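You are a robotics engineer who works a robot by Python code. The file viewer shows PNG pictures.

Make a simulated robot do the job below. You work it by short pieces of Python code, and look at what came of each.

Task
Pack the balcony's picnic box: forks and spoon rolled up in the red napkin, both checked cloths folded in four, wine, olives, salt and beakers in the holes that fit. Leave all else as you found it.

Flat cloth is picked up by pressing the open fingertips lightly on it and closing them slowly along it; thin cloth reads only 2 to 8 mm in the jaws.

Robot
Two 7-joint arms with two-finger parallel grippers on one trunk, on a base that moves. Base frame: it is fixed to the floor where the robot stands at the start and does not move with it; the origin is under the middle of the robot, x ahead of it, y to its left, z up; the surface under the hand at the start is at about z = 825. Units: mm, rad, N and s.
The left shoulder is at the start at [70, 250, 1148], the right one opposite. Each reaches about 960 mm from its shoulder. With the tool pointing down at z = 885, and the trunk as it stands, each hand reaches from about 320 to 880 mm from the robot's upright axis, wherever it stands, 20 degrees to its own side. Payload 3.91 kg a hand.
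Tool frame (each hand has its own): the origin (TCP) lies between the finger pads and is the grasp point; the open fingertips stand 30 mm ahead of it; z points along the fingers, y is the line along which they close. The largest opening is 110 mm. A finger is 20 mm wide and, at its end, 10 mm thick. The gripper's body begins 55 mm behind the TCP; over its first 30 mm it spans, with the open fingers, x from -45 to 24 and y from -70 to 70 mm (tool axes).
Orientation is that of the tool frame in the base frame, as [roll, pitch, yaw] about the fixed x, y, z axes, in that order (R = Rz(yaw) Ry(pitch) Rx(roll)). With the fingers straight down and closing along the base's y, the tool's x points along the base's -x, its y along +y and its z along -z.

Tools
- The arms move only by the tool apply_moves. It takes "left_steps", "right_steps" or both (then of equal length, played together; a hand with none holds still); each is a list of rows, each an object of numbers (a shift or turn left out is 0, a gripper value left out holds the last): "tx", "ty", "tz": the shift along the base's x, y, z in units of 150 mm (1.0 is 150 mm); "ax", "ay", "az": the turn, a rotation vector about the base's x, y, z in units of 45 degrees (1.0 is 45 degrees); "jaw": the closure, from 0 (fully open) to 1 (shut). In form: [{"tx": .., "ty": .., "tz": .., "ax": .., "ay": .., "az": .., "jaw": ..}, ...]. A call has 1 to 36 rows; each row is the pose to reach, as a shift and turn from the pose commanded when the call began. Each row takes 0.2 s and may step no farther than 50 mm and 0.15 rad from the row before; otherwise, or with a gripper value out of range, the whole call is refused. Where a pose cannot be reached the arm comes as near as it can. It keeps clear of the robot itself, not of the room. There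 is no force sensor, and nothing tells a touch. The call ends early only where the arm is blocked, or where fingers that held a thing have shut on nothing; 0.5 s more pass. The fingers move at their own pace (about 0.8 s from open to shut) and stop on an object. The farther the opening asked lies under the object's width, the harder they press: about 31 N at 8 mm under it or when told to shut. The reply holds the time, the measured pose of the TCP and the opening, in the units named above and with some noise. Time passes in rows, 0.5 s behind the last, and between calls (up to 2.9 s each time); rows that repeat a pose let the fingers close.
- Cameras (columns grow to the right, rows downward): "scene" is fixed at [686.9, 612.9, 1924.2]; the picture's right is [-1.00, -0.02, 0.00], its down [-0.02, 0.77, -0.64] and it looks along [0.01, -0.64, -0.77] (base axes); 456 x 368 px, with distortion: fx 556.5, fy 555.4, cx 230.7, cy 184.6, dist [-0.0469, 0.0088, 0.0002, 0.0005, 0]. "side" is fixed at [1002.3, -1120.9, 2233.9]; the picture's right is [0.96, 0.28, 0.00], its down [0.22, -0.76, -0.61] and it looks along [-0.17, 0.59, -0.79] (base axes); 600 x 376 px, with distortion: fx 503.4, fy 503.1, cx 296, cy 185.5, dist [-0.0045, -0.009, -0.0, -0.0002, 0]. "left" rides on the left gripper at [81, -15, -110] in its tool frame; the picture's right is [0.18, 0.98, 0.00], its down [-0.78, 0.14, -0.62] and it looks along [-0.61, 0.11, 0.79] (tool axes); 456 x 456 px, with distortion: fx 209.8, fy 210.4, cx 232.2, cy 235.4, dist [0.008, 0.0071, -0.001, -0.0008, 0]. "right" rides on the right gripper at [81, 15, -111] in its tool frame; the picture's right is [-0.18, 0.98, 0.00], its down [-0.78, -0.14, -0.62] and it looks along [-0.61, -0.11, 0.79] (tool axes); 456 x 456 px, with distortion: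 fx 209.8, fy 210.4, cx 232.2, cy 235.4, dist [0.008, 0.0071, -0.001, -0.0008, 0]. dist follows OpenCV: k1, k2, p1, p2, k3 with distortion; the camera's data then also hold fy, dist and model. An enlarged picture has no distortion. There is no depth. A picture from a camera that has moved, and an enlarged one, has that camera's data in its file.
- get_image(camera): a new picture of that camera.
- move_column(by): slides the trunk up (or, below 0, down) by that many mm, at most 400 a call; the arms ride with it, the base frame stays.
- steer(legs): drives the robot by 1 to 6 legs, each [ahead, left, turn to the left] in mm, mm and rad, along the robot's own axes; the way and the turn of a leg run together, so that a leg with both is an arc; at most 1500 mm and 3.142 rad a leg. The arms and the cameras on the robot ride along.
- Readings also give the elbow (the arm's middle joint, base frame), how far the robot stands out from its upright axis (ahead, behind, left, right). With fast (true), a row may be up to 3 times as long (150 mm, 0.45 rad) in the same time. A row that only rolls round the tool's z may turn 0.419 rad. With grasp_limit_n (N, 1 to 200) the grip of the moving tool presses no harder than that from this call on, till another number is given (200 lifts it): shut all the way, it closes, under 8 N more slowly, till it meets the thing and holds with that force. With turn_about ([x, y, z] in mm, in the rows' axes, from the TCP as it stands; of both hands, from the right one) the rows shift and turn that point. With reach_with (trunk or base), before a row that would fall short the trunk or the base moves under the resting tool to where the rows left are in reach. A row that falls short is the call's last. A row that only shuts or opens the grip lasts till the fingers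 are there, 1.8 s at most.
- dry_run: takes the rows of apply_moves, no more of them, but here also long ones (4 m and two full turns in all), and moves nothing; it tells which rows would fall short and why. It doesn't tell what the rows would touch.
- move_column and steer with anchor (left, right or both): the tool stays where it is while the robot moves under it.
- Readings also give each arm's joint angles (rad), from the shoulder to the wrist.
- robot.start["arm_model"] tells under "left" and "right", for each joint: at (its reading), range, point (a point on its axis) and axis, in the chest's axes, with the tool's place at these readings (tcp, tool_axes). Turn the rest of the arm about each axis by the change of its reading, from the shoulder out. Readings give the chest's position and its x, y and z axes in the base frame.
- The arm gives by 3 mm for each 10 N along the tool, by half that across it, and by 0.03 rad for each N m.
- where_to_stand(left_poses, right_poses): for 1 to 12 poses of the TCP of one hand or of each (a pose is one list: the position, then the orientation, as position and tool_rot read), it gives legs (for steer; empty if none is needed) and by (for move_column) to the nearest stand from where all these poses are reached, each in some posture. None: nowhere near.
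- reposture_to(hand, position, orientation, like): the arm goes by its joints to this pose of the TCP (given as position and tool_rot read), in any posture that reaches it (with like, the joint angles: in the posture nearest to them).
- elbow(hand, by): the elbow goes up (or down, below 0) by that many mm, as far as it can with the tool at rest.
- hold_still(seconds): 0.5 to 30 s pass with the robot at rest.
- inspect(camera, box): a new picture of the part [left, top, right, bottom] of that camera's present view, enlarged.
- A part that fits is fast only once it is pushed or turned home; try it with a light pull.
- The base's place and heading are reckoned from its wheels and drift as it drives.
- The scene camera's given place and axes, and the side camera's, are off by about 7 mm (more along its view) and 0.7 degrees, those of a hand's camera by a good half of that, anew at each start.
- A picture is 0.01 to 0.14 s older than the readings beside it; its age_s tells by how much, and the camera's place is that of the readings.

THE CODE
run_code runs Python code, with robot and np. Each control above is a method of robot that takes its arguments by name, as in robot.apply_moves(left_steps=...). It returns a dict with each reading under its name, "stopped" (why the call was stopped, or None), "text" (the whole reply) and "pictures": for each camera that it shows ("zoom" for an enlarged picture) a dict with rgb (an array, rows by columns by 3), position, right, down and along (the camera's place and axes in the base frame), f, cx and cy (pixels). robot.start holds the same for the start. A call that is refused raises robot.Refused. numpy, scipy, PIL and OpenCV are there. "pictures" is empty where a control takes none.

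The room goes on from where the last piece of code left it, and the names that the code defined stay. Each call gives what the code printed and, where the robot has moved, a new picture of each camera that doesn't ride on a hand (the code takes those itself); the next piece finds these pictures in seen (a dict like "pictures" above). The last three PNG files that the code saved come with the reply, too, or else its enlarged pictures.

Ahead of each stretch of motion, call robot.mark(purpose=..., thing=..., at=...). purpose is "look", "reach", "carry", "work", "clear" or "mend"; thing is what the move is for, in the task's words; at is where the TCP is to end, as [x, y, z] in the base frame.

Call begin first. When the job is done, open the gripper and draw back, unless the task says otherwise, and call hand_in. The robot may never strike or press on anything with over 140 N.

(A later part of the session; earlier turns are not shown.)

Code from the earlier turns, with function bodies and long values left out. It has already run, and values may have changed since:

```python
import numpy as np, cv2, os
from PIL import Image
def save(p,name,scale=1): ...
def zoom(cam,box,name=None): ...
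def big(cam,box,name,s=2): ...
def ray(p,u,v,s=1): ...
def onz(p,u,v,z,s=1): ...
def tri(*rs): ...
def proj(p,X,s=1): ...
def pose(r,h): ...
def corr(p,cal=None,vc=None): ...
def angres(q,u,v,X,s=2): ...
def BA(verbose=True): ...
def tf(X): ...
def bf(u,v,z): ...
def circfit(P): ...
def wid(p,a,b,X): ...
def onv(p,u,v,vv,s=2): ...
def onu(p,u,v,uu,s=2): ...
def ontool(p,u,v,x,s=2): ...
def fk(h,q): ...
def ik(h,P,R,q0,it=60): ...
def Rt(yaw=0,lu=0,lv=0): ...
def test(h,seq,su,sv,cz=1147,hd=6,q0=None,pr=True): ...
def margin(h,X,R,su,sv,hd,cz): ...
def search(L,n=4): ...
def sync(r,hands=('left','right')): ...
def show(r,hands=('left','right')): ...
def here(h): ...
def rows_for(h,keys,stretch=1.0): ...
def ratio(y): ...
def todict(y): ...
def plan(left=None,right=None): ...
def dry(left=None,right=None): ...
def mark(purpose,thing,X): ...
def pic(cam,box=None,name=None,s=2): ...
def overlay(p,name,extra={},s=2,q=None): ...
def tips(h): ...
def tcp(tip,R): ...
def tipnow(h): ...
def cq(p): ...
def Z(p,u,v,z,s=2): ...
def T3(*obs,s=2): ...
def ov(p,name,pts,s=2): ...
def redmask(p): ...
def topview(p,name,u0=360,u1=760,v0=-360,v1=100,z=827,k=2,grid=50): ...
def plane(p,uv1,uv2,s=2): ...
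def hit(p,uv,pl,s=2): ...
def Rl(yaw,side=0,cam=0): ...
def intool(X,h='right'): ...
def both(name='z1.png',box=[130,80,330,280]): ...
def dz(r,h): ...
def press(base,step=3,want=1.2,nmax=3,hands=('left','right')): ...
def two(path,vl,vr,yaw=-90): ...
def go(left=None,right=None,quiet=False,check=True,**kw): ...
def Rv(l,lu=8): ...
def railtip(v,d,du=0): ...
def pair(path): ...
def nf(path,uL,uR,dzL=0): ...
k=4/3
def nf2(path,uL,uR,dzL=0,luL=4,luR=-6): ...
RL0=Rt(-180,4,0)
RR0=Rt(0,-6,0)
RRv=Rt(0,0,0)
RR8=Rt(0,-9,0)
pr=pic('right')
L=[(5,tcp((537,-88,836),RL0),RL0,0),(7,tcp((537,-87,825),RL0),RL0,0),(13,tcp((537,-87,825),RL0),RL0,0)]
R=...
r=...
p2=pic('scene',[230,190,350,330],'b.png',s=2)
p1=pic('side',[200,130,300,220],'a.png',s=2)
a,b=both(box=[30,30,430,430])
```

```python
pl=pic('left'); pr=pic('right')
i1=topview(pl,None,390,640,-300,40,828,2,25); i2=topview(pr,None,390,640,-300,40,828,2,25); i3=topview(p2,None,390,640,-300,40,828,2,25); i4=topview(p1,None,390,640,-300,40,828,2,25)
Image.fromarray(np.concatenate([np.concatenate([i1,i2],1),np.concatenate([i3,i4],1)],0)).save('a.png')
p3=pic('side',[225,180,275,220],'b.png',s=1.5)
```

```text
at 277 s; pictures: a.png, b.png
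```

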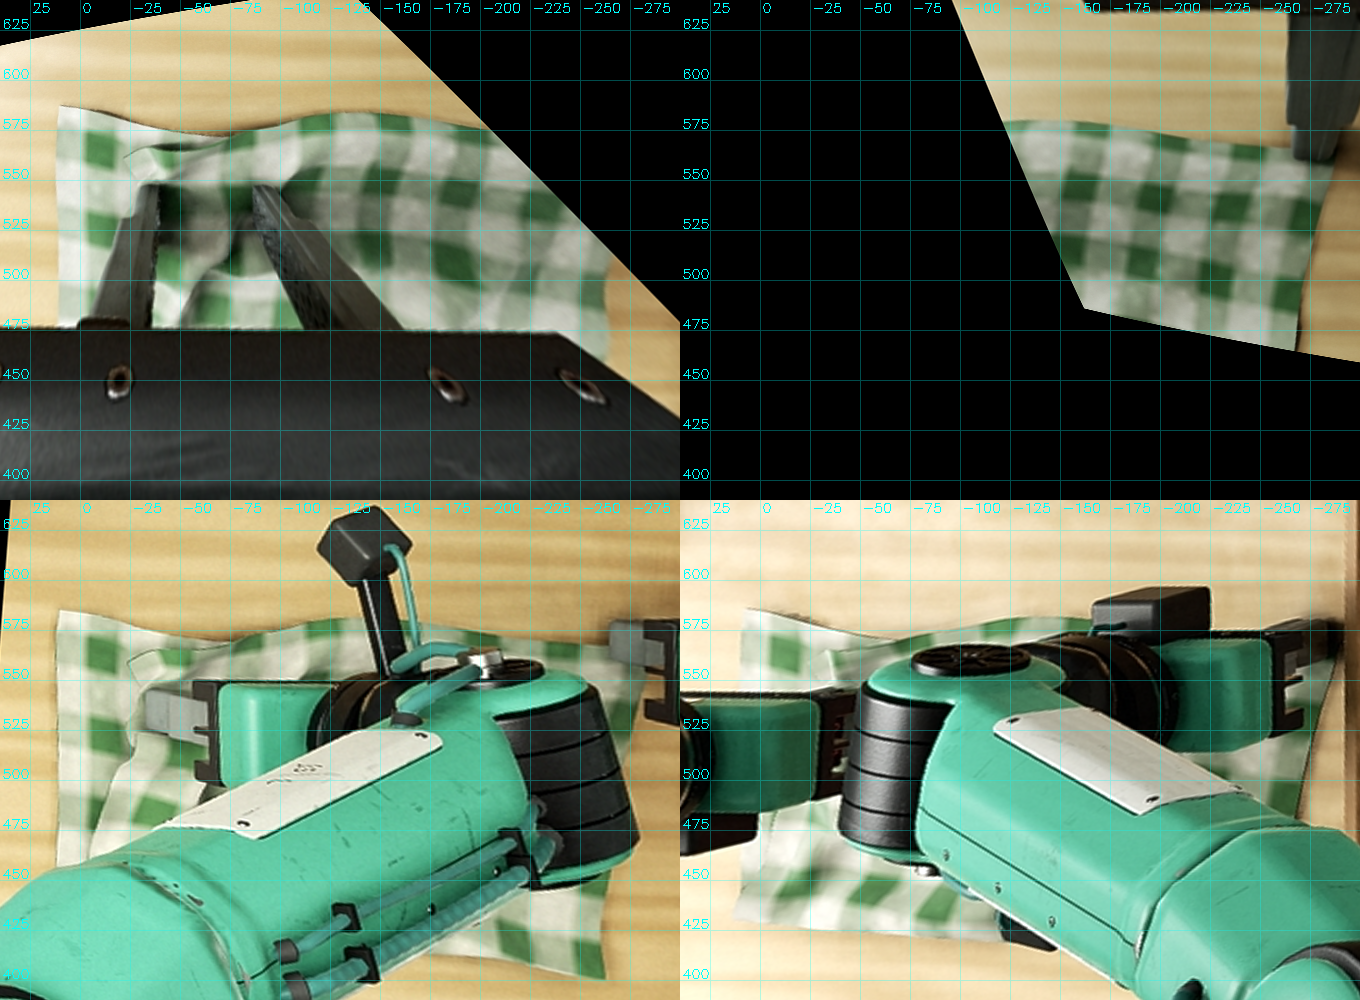

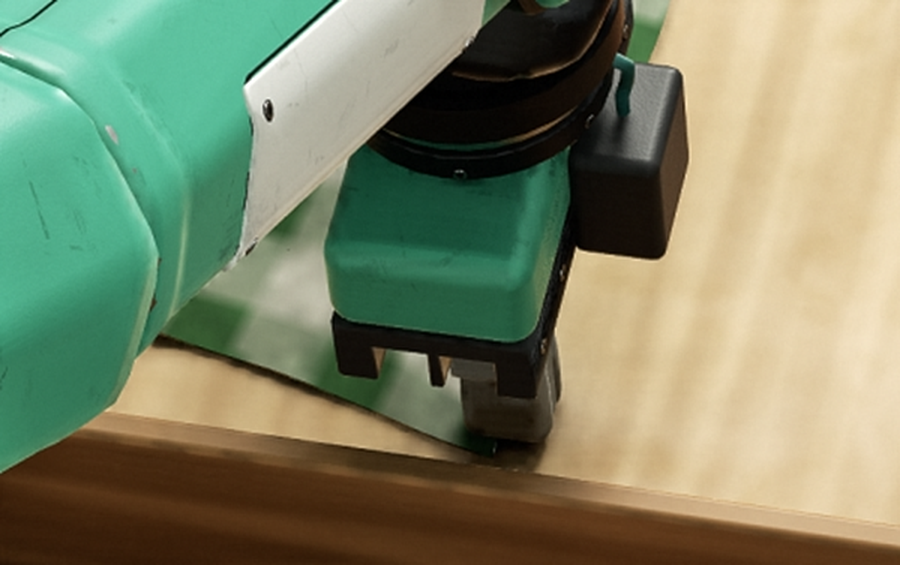

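```python
RLp=Rt(-180,0,18)
mark('mend','green checked cloth',(584,-126,855))
L=[(2,tcp((538,-64,850),RL0),RL0,46),(6,tcp((575,-120,850),RLp),RLp,4),(8,tcp((584,-135,834),RLp),RLp,0),(9,tcp((584,-135,826),RLp),RLp,0)]
r=go(left=L); print(dz(r,'left'))
mark('mend','green checked cloth',(575,-238,854))
r=go(right=[(6,tcp((576,-238,823.5),RRv),RRv,0)])
p1=pic('side',[200,130,300,220],'a.png',s=2)
a,b=both(box=[30,30,430,430])
pr=pic('right'); topview(pr,'b.png',460,620,-300,-100,828,4,20);
```

```text
9 rows
left at [ 583.2 -125.3  856.8] meas-cmd [-0.8  0.4  2.3] rot err 0.003 open 0.0 q [1.419, 0.578, -1.979, 1.758, 1.45, -0.82, -1.944]
2.3143772136003236
6 rows
right at [ 575.  -237.8  854.6] meas-cmd [-1.   0.2  1.1] rot err 0.006 open 0.0 q [1.503, 0.284, -2.063, 1.662, -1.7, 1.073, -1.721]
at 281 s; pictures: scene, side, a.png, z1.png, b.png
```

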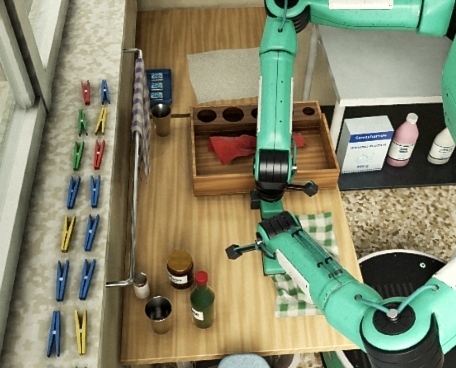

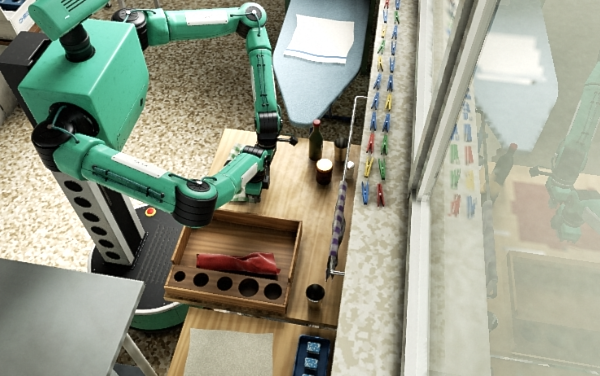

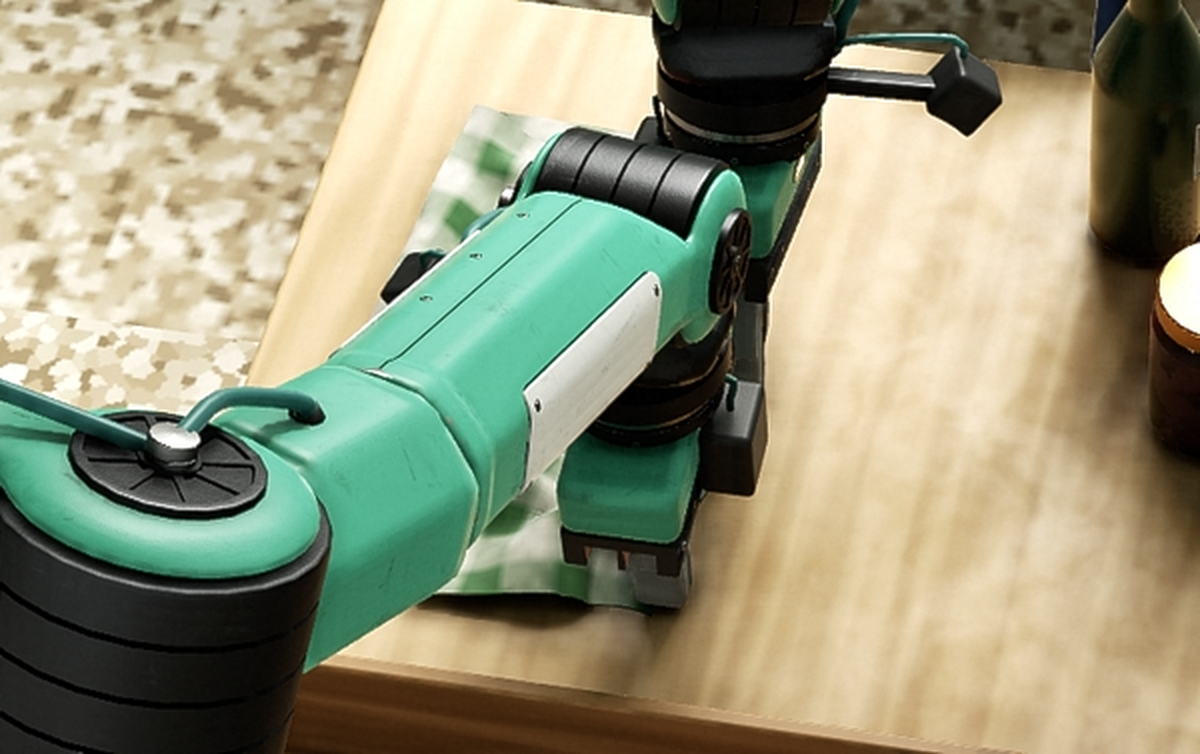

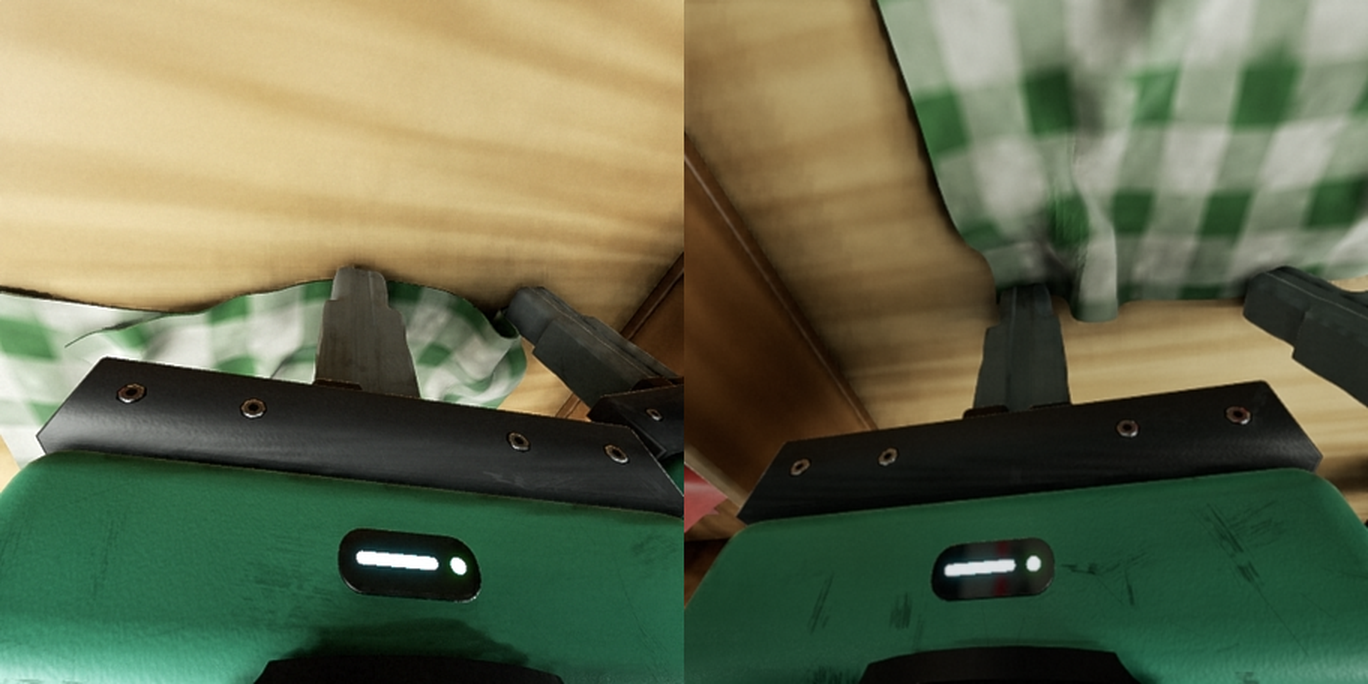

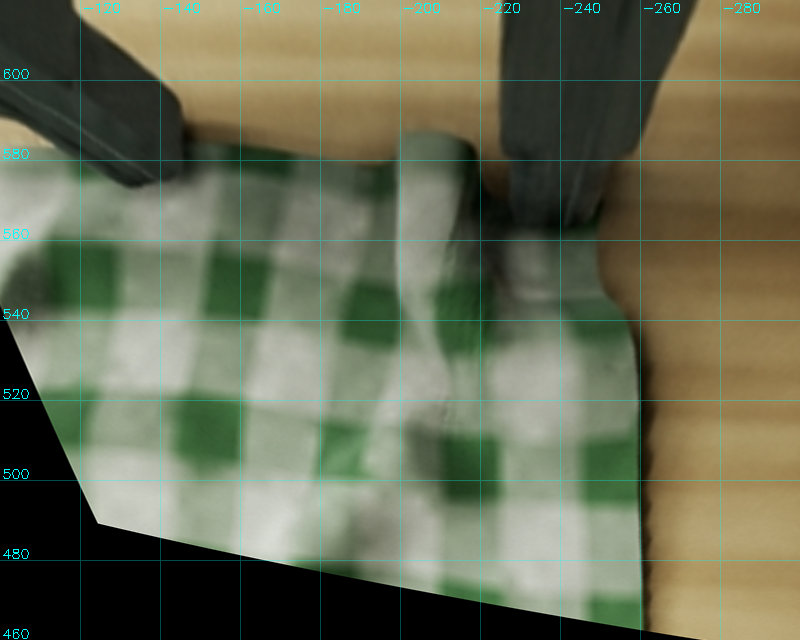

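```python
p3=pic('side',[222,180,272,215]); im=(255*(p3['rgb']/255.)**0.55).astype(np.uint8); Image.fromarray(im).resize((1200,754),Image.LANCZOS).save('a.png')
p4=pic('left',[270,170,370,270]); im=(255*(p4['rgb']/255.)**0.7).astype(np.uint8); Image.fromarray(im).resize((912,912),Image.LANCZOS).save('b.png')
p2=pic('scene',[230,190,350,330],'c.png',s=2)
```

```text
at 281 s; pictures: a.png, b.png, c.png
```

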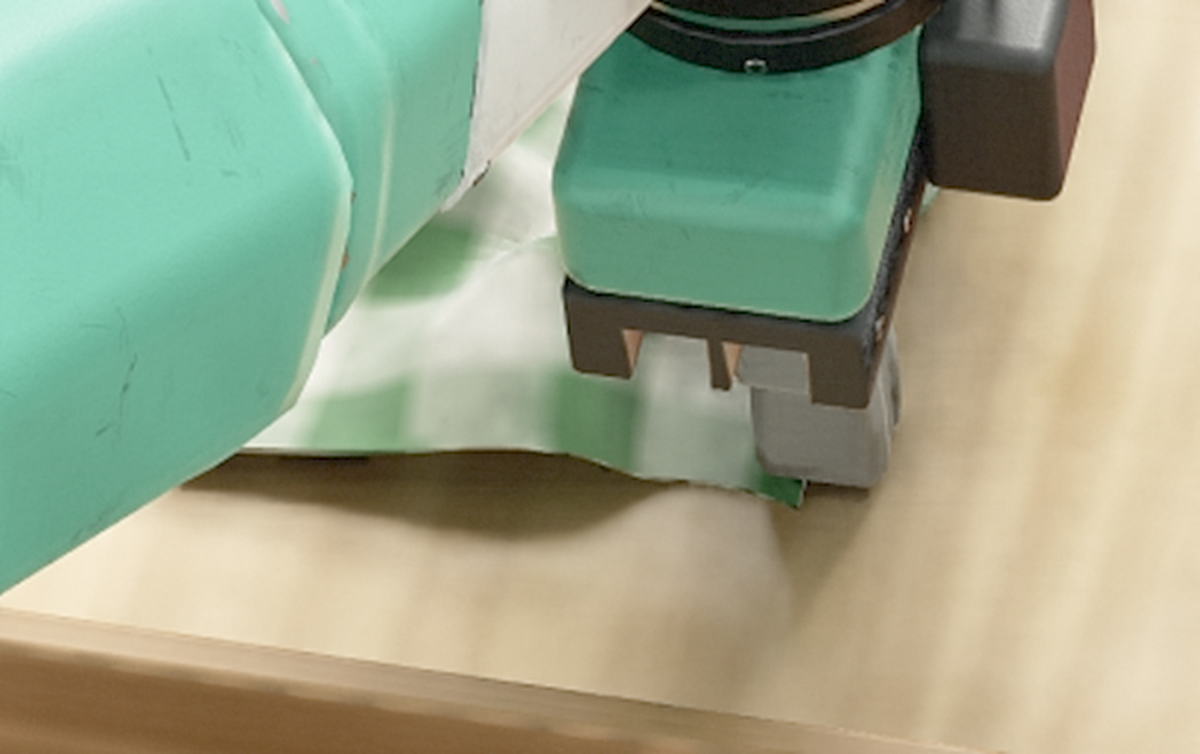

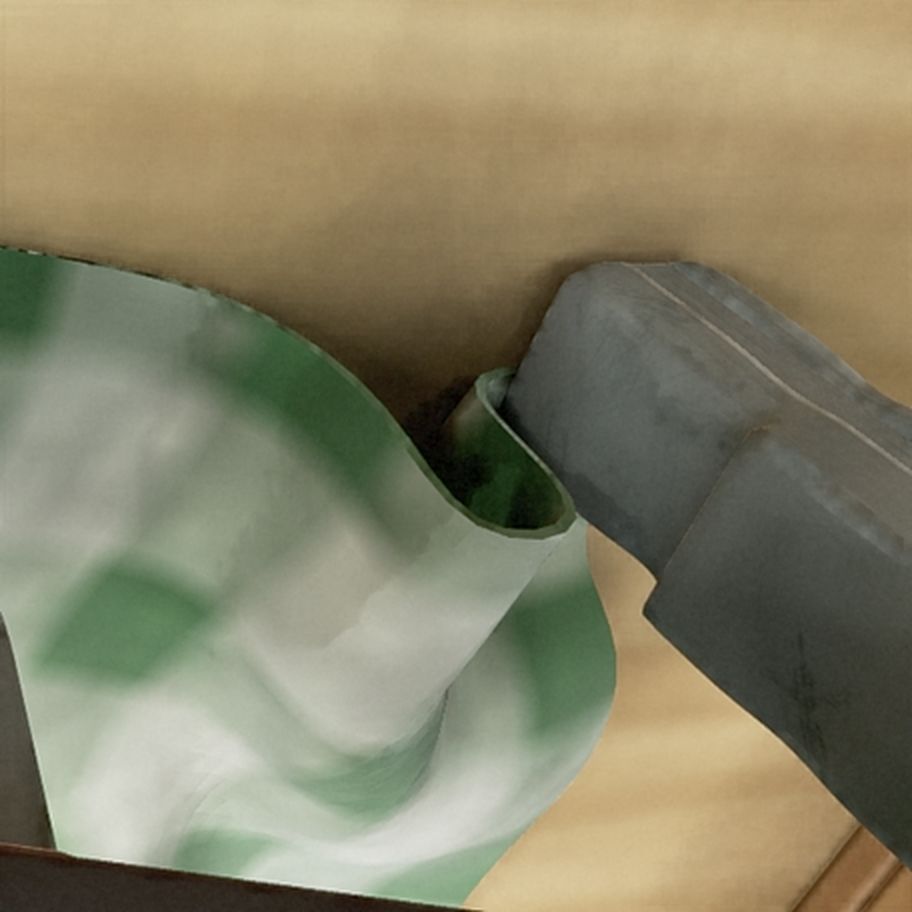

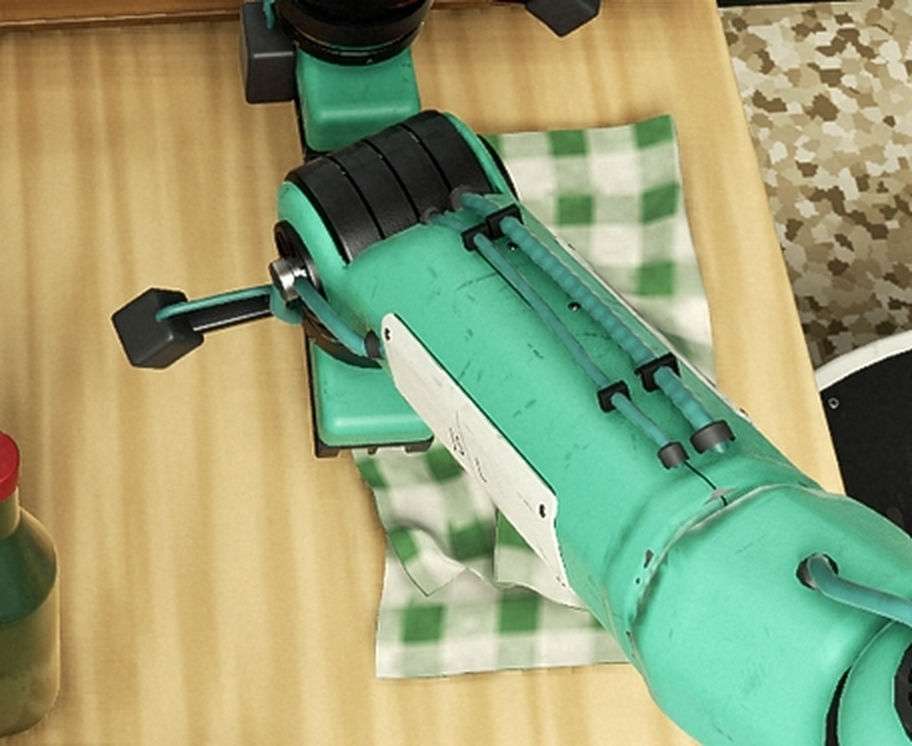

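```python
print(Z(p3,370,458,827),Z(p3,240,455,827))
mark('mend','green checked cloth',(535,-270,854))
R=[(2,tcp((572,-240,843),RRv),RRv,0),(4,tcp((540,-236,845),RRv),RRv,0),(6,tcp((536,-232,829),RRv),RRv,0),(7,tcp((536,-232,823.5),RRv),RRv,0)]
r=go(right=R)
r=go(right=[(6,tcp((536,-270,823.5),RRv),RRv,0)])
p1=pic('side',[200,130,300,220],'a.png',s=2)
p2=pic('scene',[230,190,350,330],'b.png',s=2)
a,b=both(box=[30,30,430,430])
```

```text
[ 501.9 -252.9  827. ] [ 481.2 -255.8  827. ]
7 rows
right at [ 534.9 -231.7  855.2] meas-cmd [-1.1  0.3  1.7] rot err 0.005 open 0.0 q [1.515, 0.279, -2.091, 1.773, -1.754, 1.063, -1.592]
6 rows
right at [ 535.  -267.5  855.1] meas-cmd [-1.   2.5  1.6] rot err 0.004 open 0.0 q [1.527, 0.365, -2.11, 1.824, -1.777, 1.045, -1.621]
at 284 s; pictures: scene, side, a.png, b.png, z1.png
```

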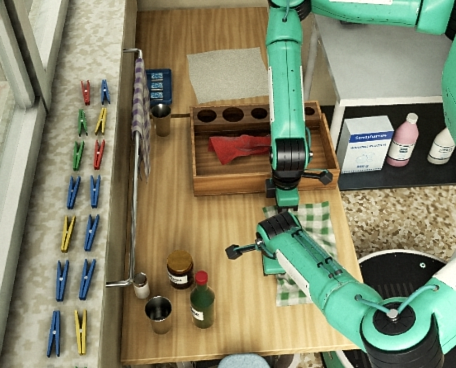

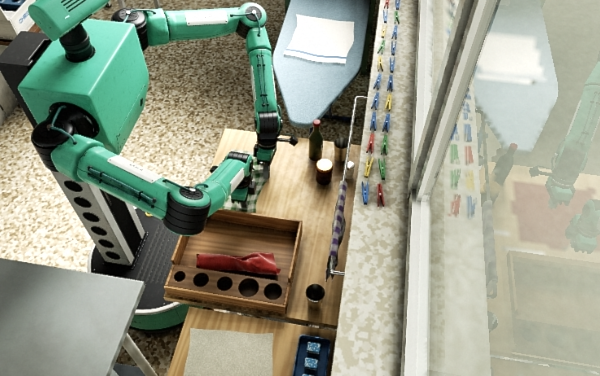

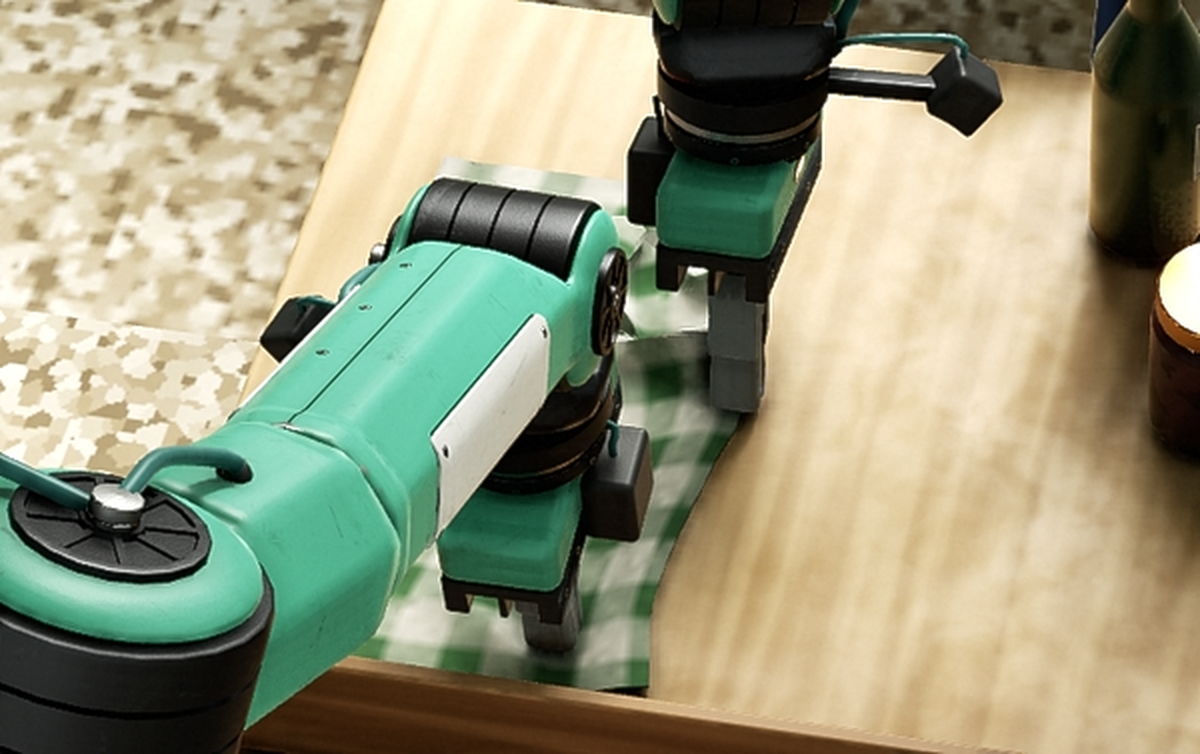

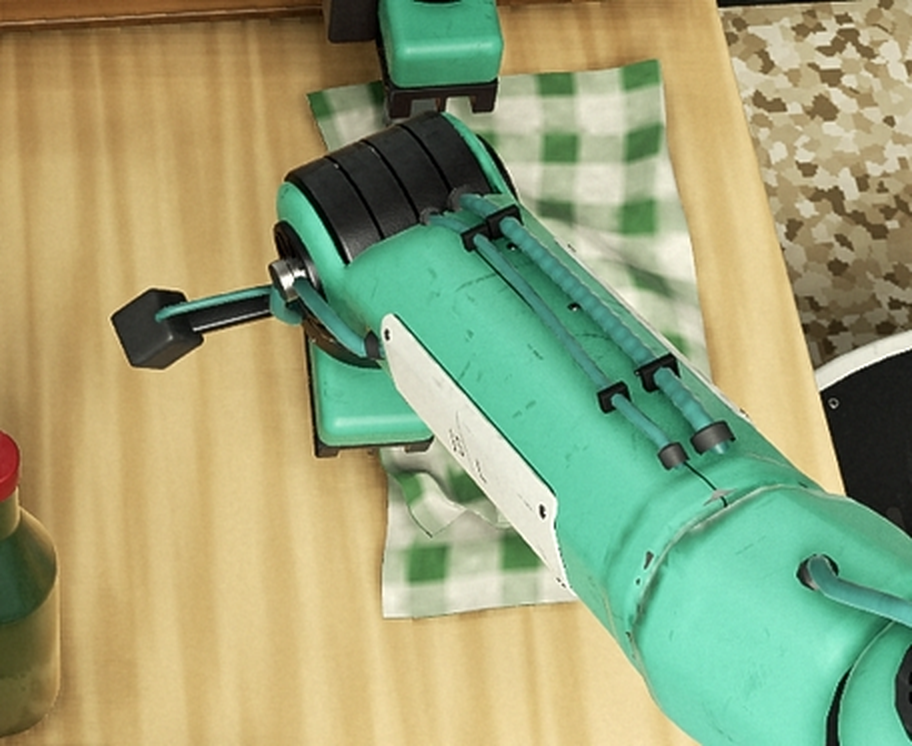

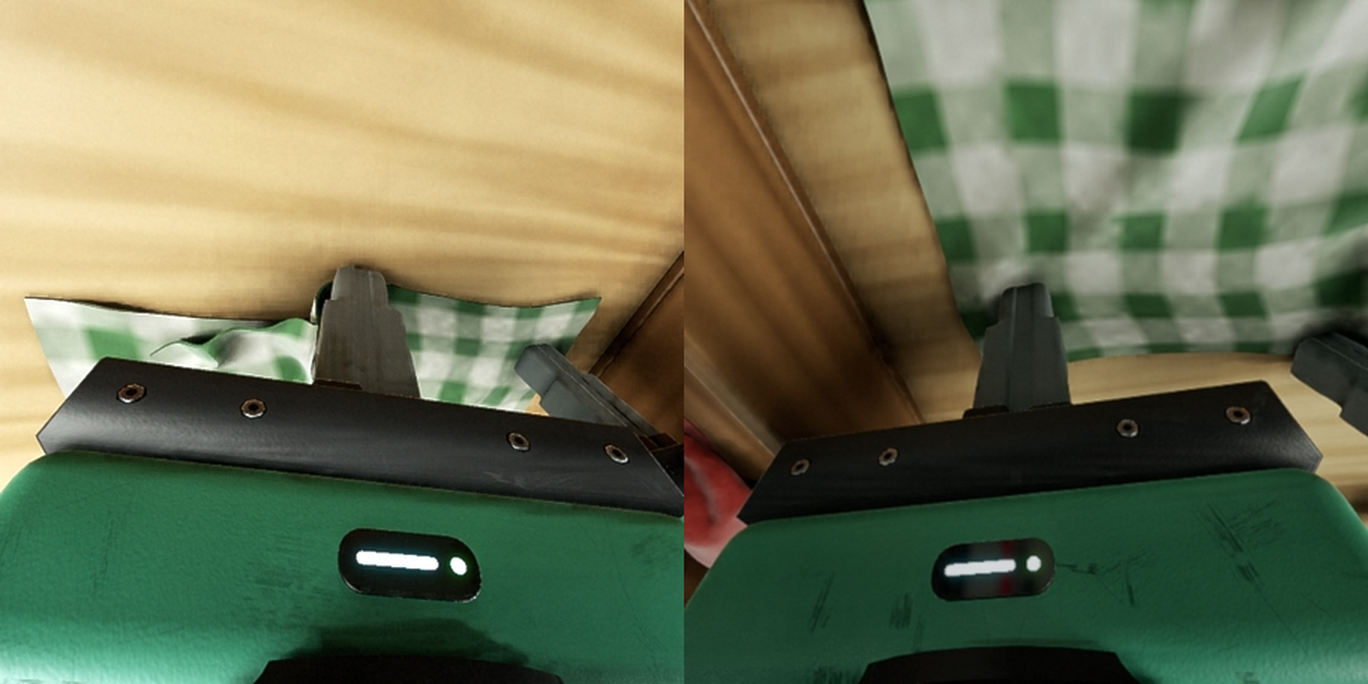

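```python
mark('reach','green checked cloth',(440,-153,895))
R=[(2,tcp((534,-268,850),RRv),RRv,4),(8,tcp((446,-155,868),RR0),RR0,66)]
r=go(right=R)
p1=pic('side',[200,130,300,220],'a.png',s=2)
pr=pic('right',None,'c.png'); topview(pr,'b.png',390,610,-310,10,829,3,20);
```

```text
8 rows
right at [ 441.5 -154.1  898.5] meas-cmd [-1.4  0.9  0.6] rot err 0.004 open 66.2 q [1.555, 0.086, -2.04, 1.969, -1.888, 1.189, -1.175]
at 286 s; pictures: scene, side, a.png, c.png, b.png
```

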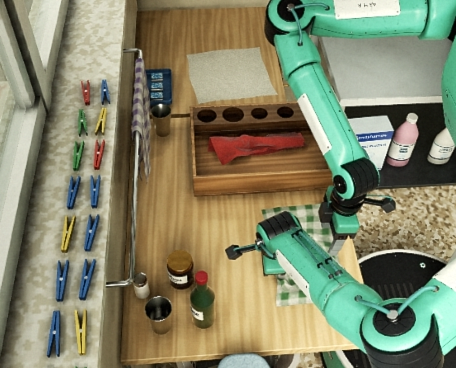

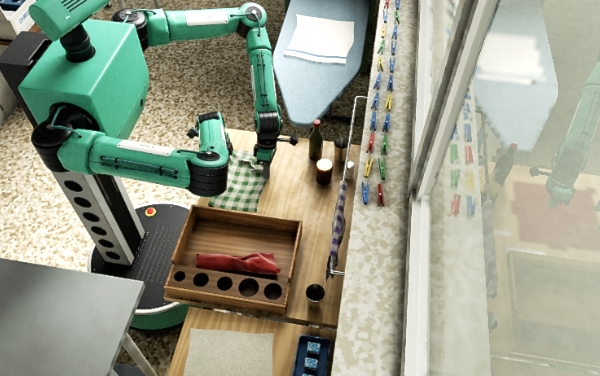

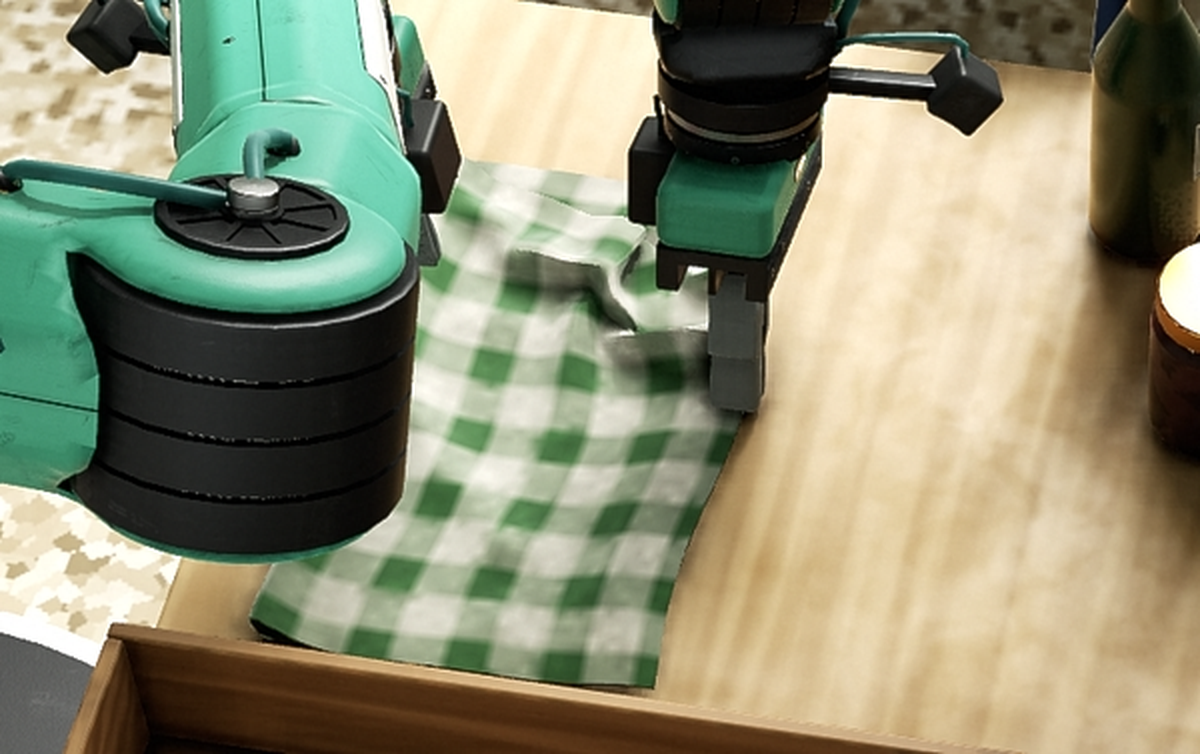

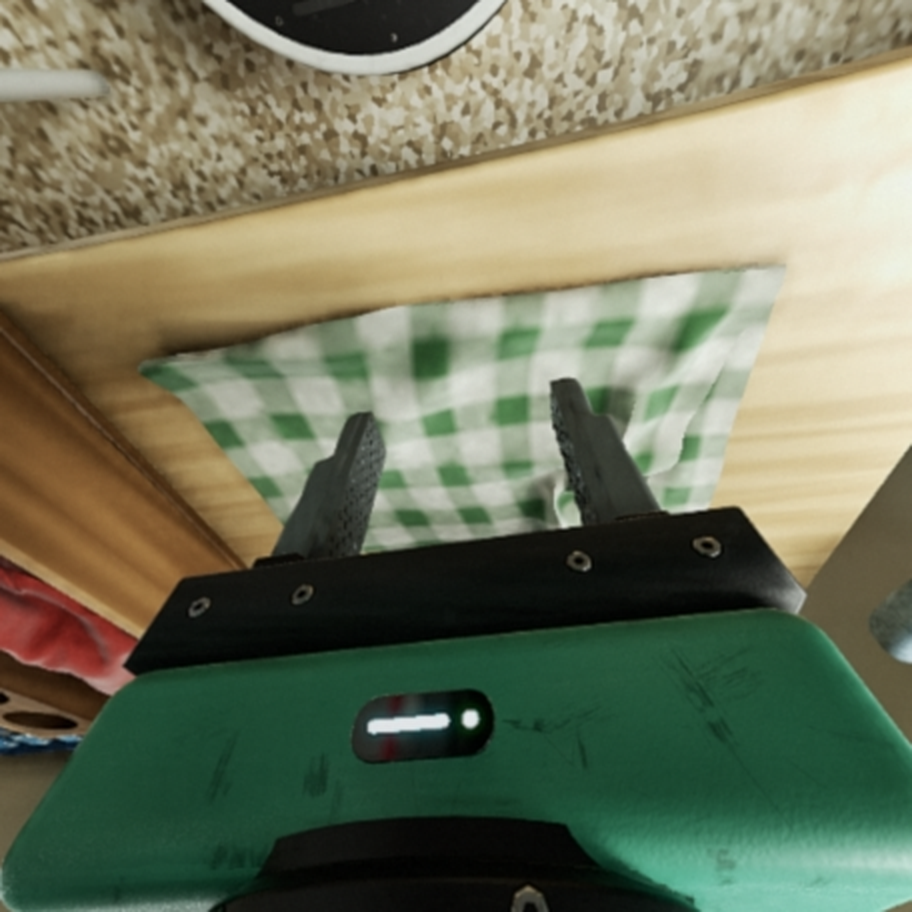

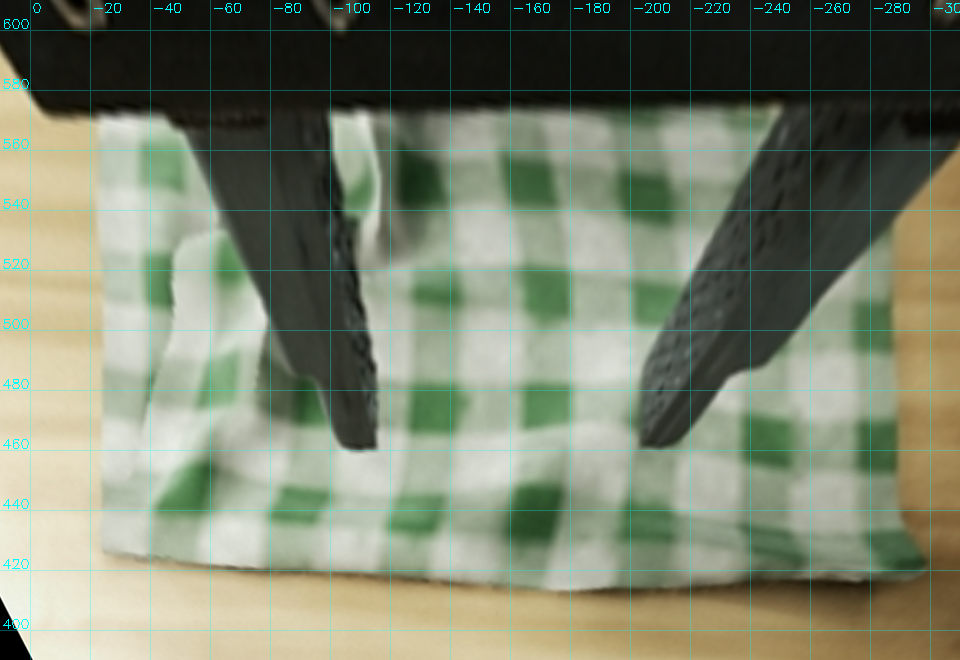

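```python
mark('reach','green checked cloth',(443,-156,853))
uL,uR=541,447
L=[(2,tcp((582,-135,850),RLp),RLp,6),(6,tcp((546,-155,862),RL0),RL0,64),(9,tcp((uL,-156,832),RL0),RL0,64),(11,tcp((uL,-156,824.5),RL0),RL0,64)]
R=[(6,tcp((uR,-157,858),RR0),RR0,64),(9,tcp((uR,-157,831),RR0),RR0,64),(11,tcp((uR,-157,822.5),RR0),RR0,64)]
r=go(left=L,right=R)
a,b=both(box=[60,60,400,400])
```

```text
11 rows
left at [ 542.8 -155.7  856.6] meas-cmd [-0.2  0.3  2.2] rot err 0.005 open 63.7 q [1.482, 0.367, -2.051, 1.759, 1.445, -1.096, -1.703]
right at [ 442.7 -156.5  855. ] meas-cmd [-1.1  0.5  2.6] rot err 0.002 open 63.4 q [1.48, 0.075, -2.098, 1.906, -1.967, 1.147, -1.176]
at 289 s; pictures: scene, side, z1.png
```

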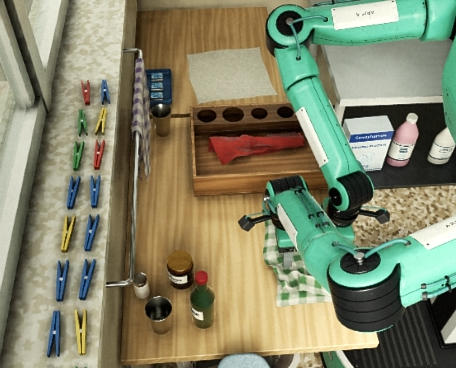

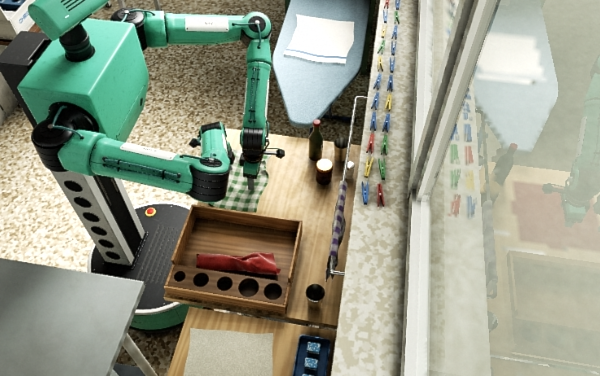

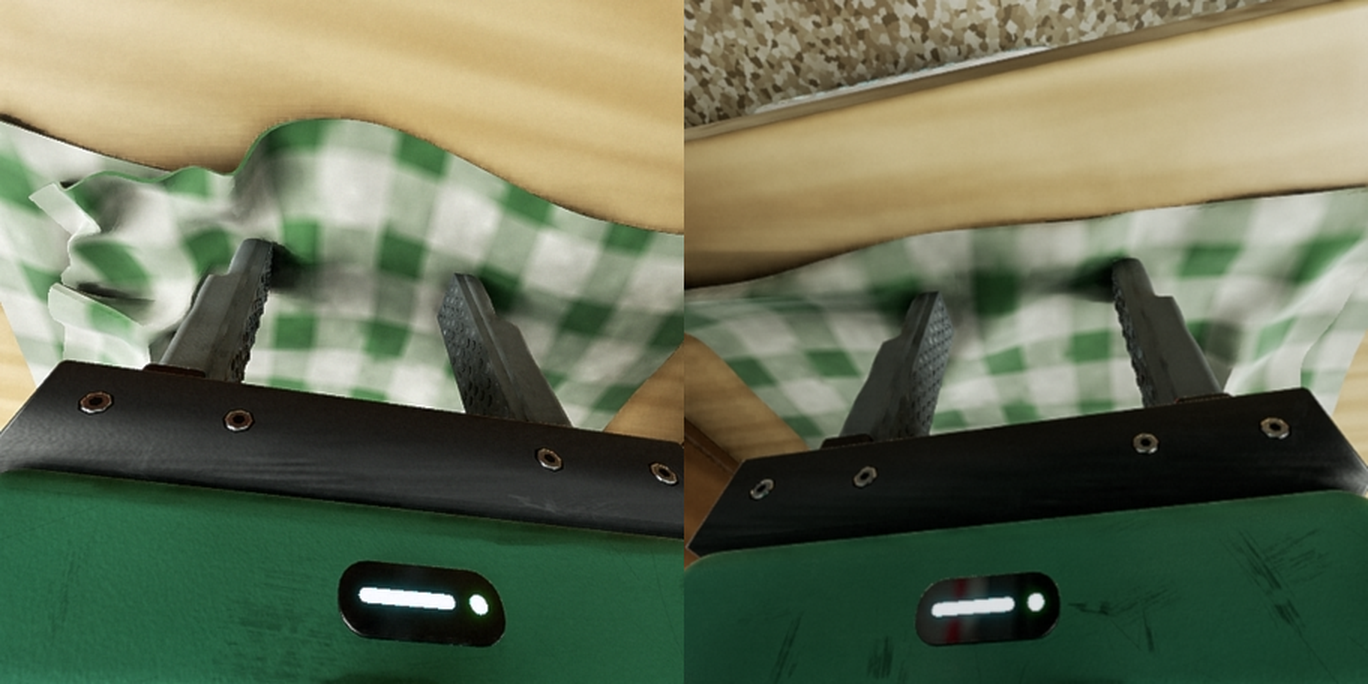

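```python
mark('work','green checked cloth',(443,-156,855))
L=[(9,tcp((uL+1.5,-156,825.3),RL0),RL0,0),(10,tcp((uL+1.5,-156,825.6),RL0),RL0,0)]
R=[(9,tcp((uR+1.5,-157,823.5),RR0),RR0,0),(10,tcp((uR+1.5,-157,823.8),RR0),RR0,0)]
r=go(left=L,right=R)
a,b=both(box=[60,60,400,400])
p1=pic('side',[200,130,300,220],'a.png',s=2)
```

```text
10 rows
left at [ 543.5 -155.8  856.9] meas-cmd [-1.1  0.2  1.4] rot err 0.007 open 9.3 q [1.484, 0.365, -2.051, 1.759, 1.442, -1.098, -1.705]
right at [ 443.9 -156.9  855.2] meas-cmd [-1.5  0.1  1.5] rot err 0.005 open 7.7 q [1.48, 0.077, -2.098, 1.908, -1.972, 1.145, -1.176]
at 302 s; pictures: scene, side, z1.png, a.png
```

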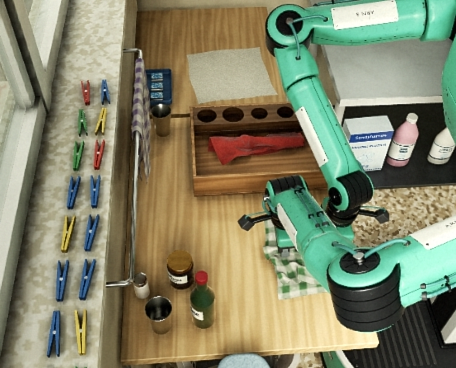

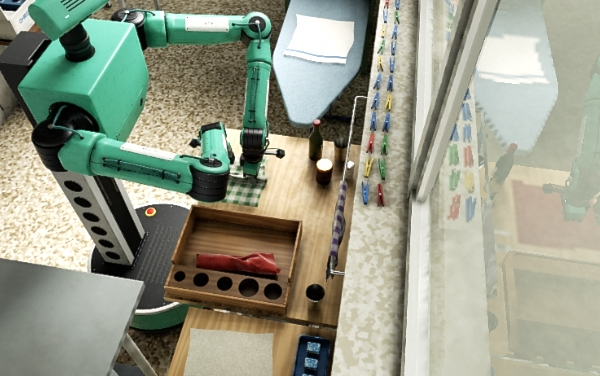

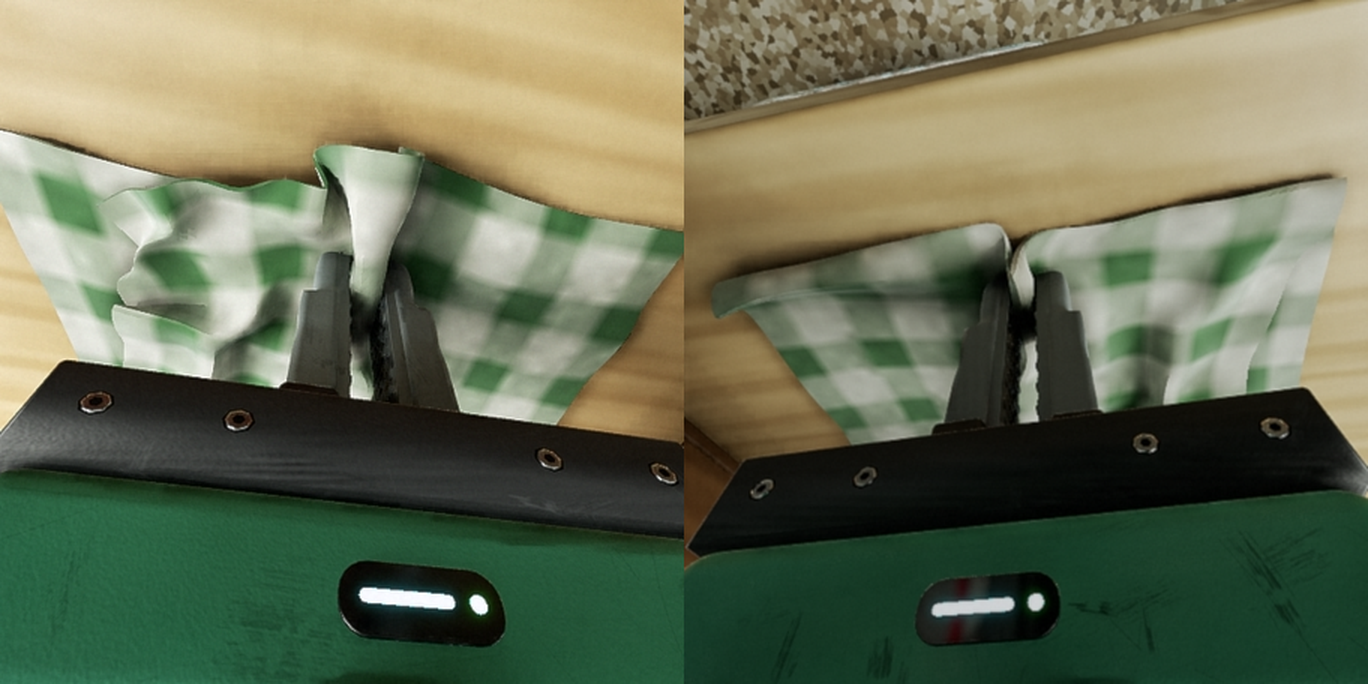

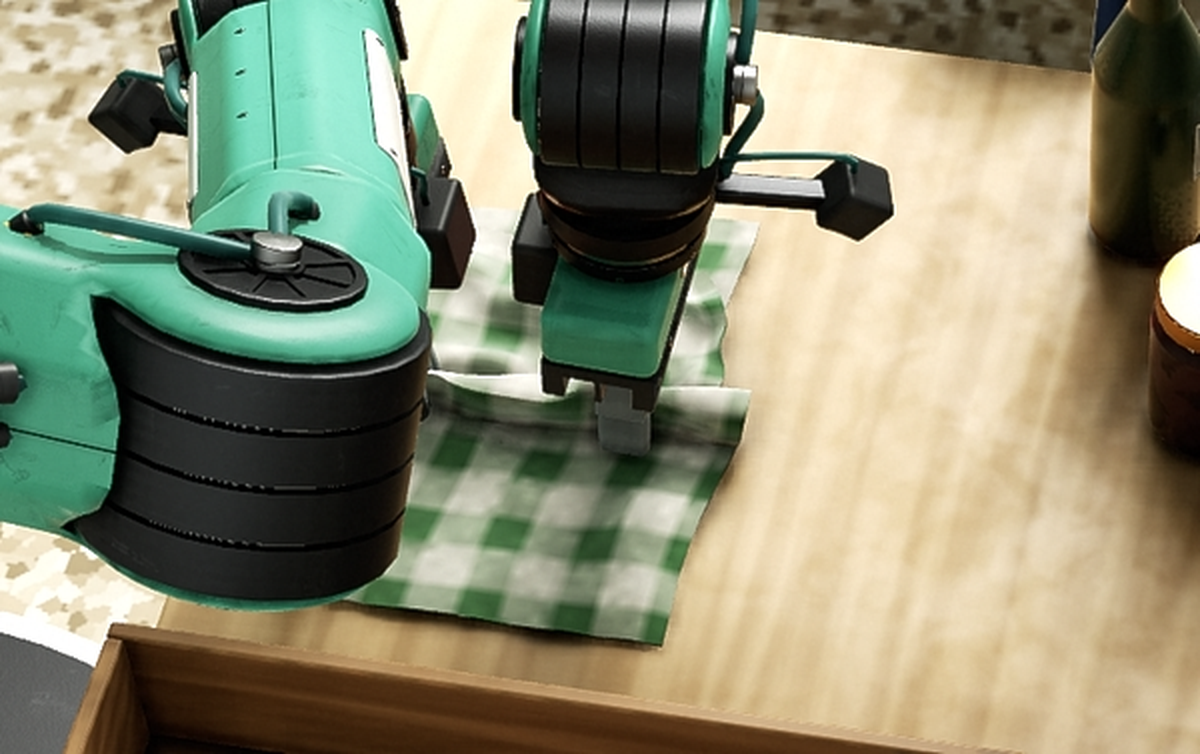

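```python
mark('work','green checked cloth',(443,-165,985))
L=[(3,tcp((uL+1.5,-156,860),RL0),RL0,0),(8,tcp((uL+1.5,-165,958),RL0),RL0,0)]
R=[(3,tcp((uR+1.5,-157,860),RR0),RR0,0),(8,tcp((uR+1.5,-166,958),RR0),RR0,0)]
r=go(left=L,right=R)
a,b=both(box=[100,60,360,320])
p1=pic('side',[200,120,300,210],'a.png',s=2)
p2=pic('scene',[230,170,350,310],'b.png',s=2)
```

```text
8 rows
left at [ 543.9 -164.4  988.3] meas-cmd [-0.7  0.6  0.4] rot err 0.004 open 9.3 q [1.681, 0.408, -1.93, 1.881, 1.646, -1.25, -1.705]
right at [ 444.1 -165.4  987.3] meas-cmd [-1.3  0.6 -0.6] rot err 0.005 open 3.2 q [1.688, 0.157, -1.913, 2.07, -1.735, 1.267, -1.213]
at 306 s; pictures: scene, side, z1.png, a.png, b.png
```

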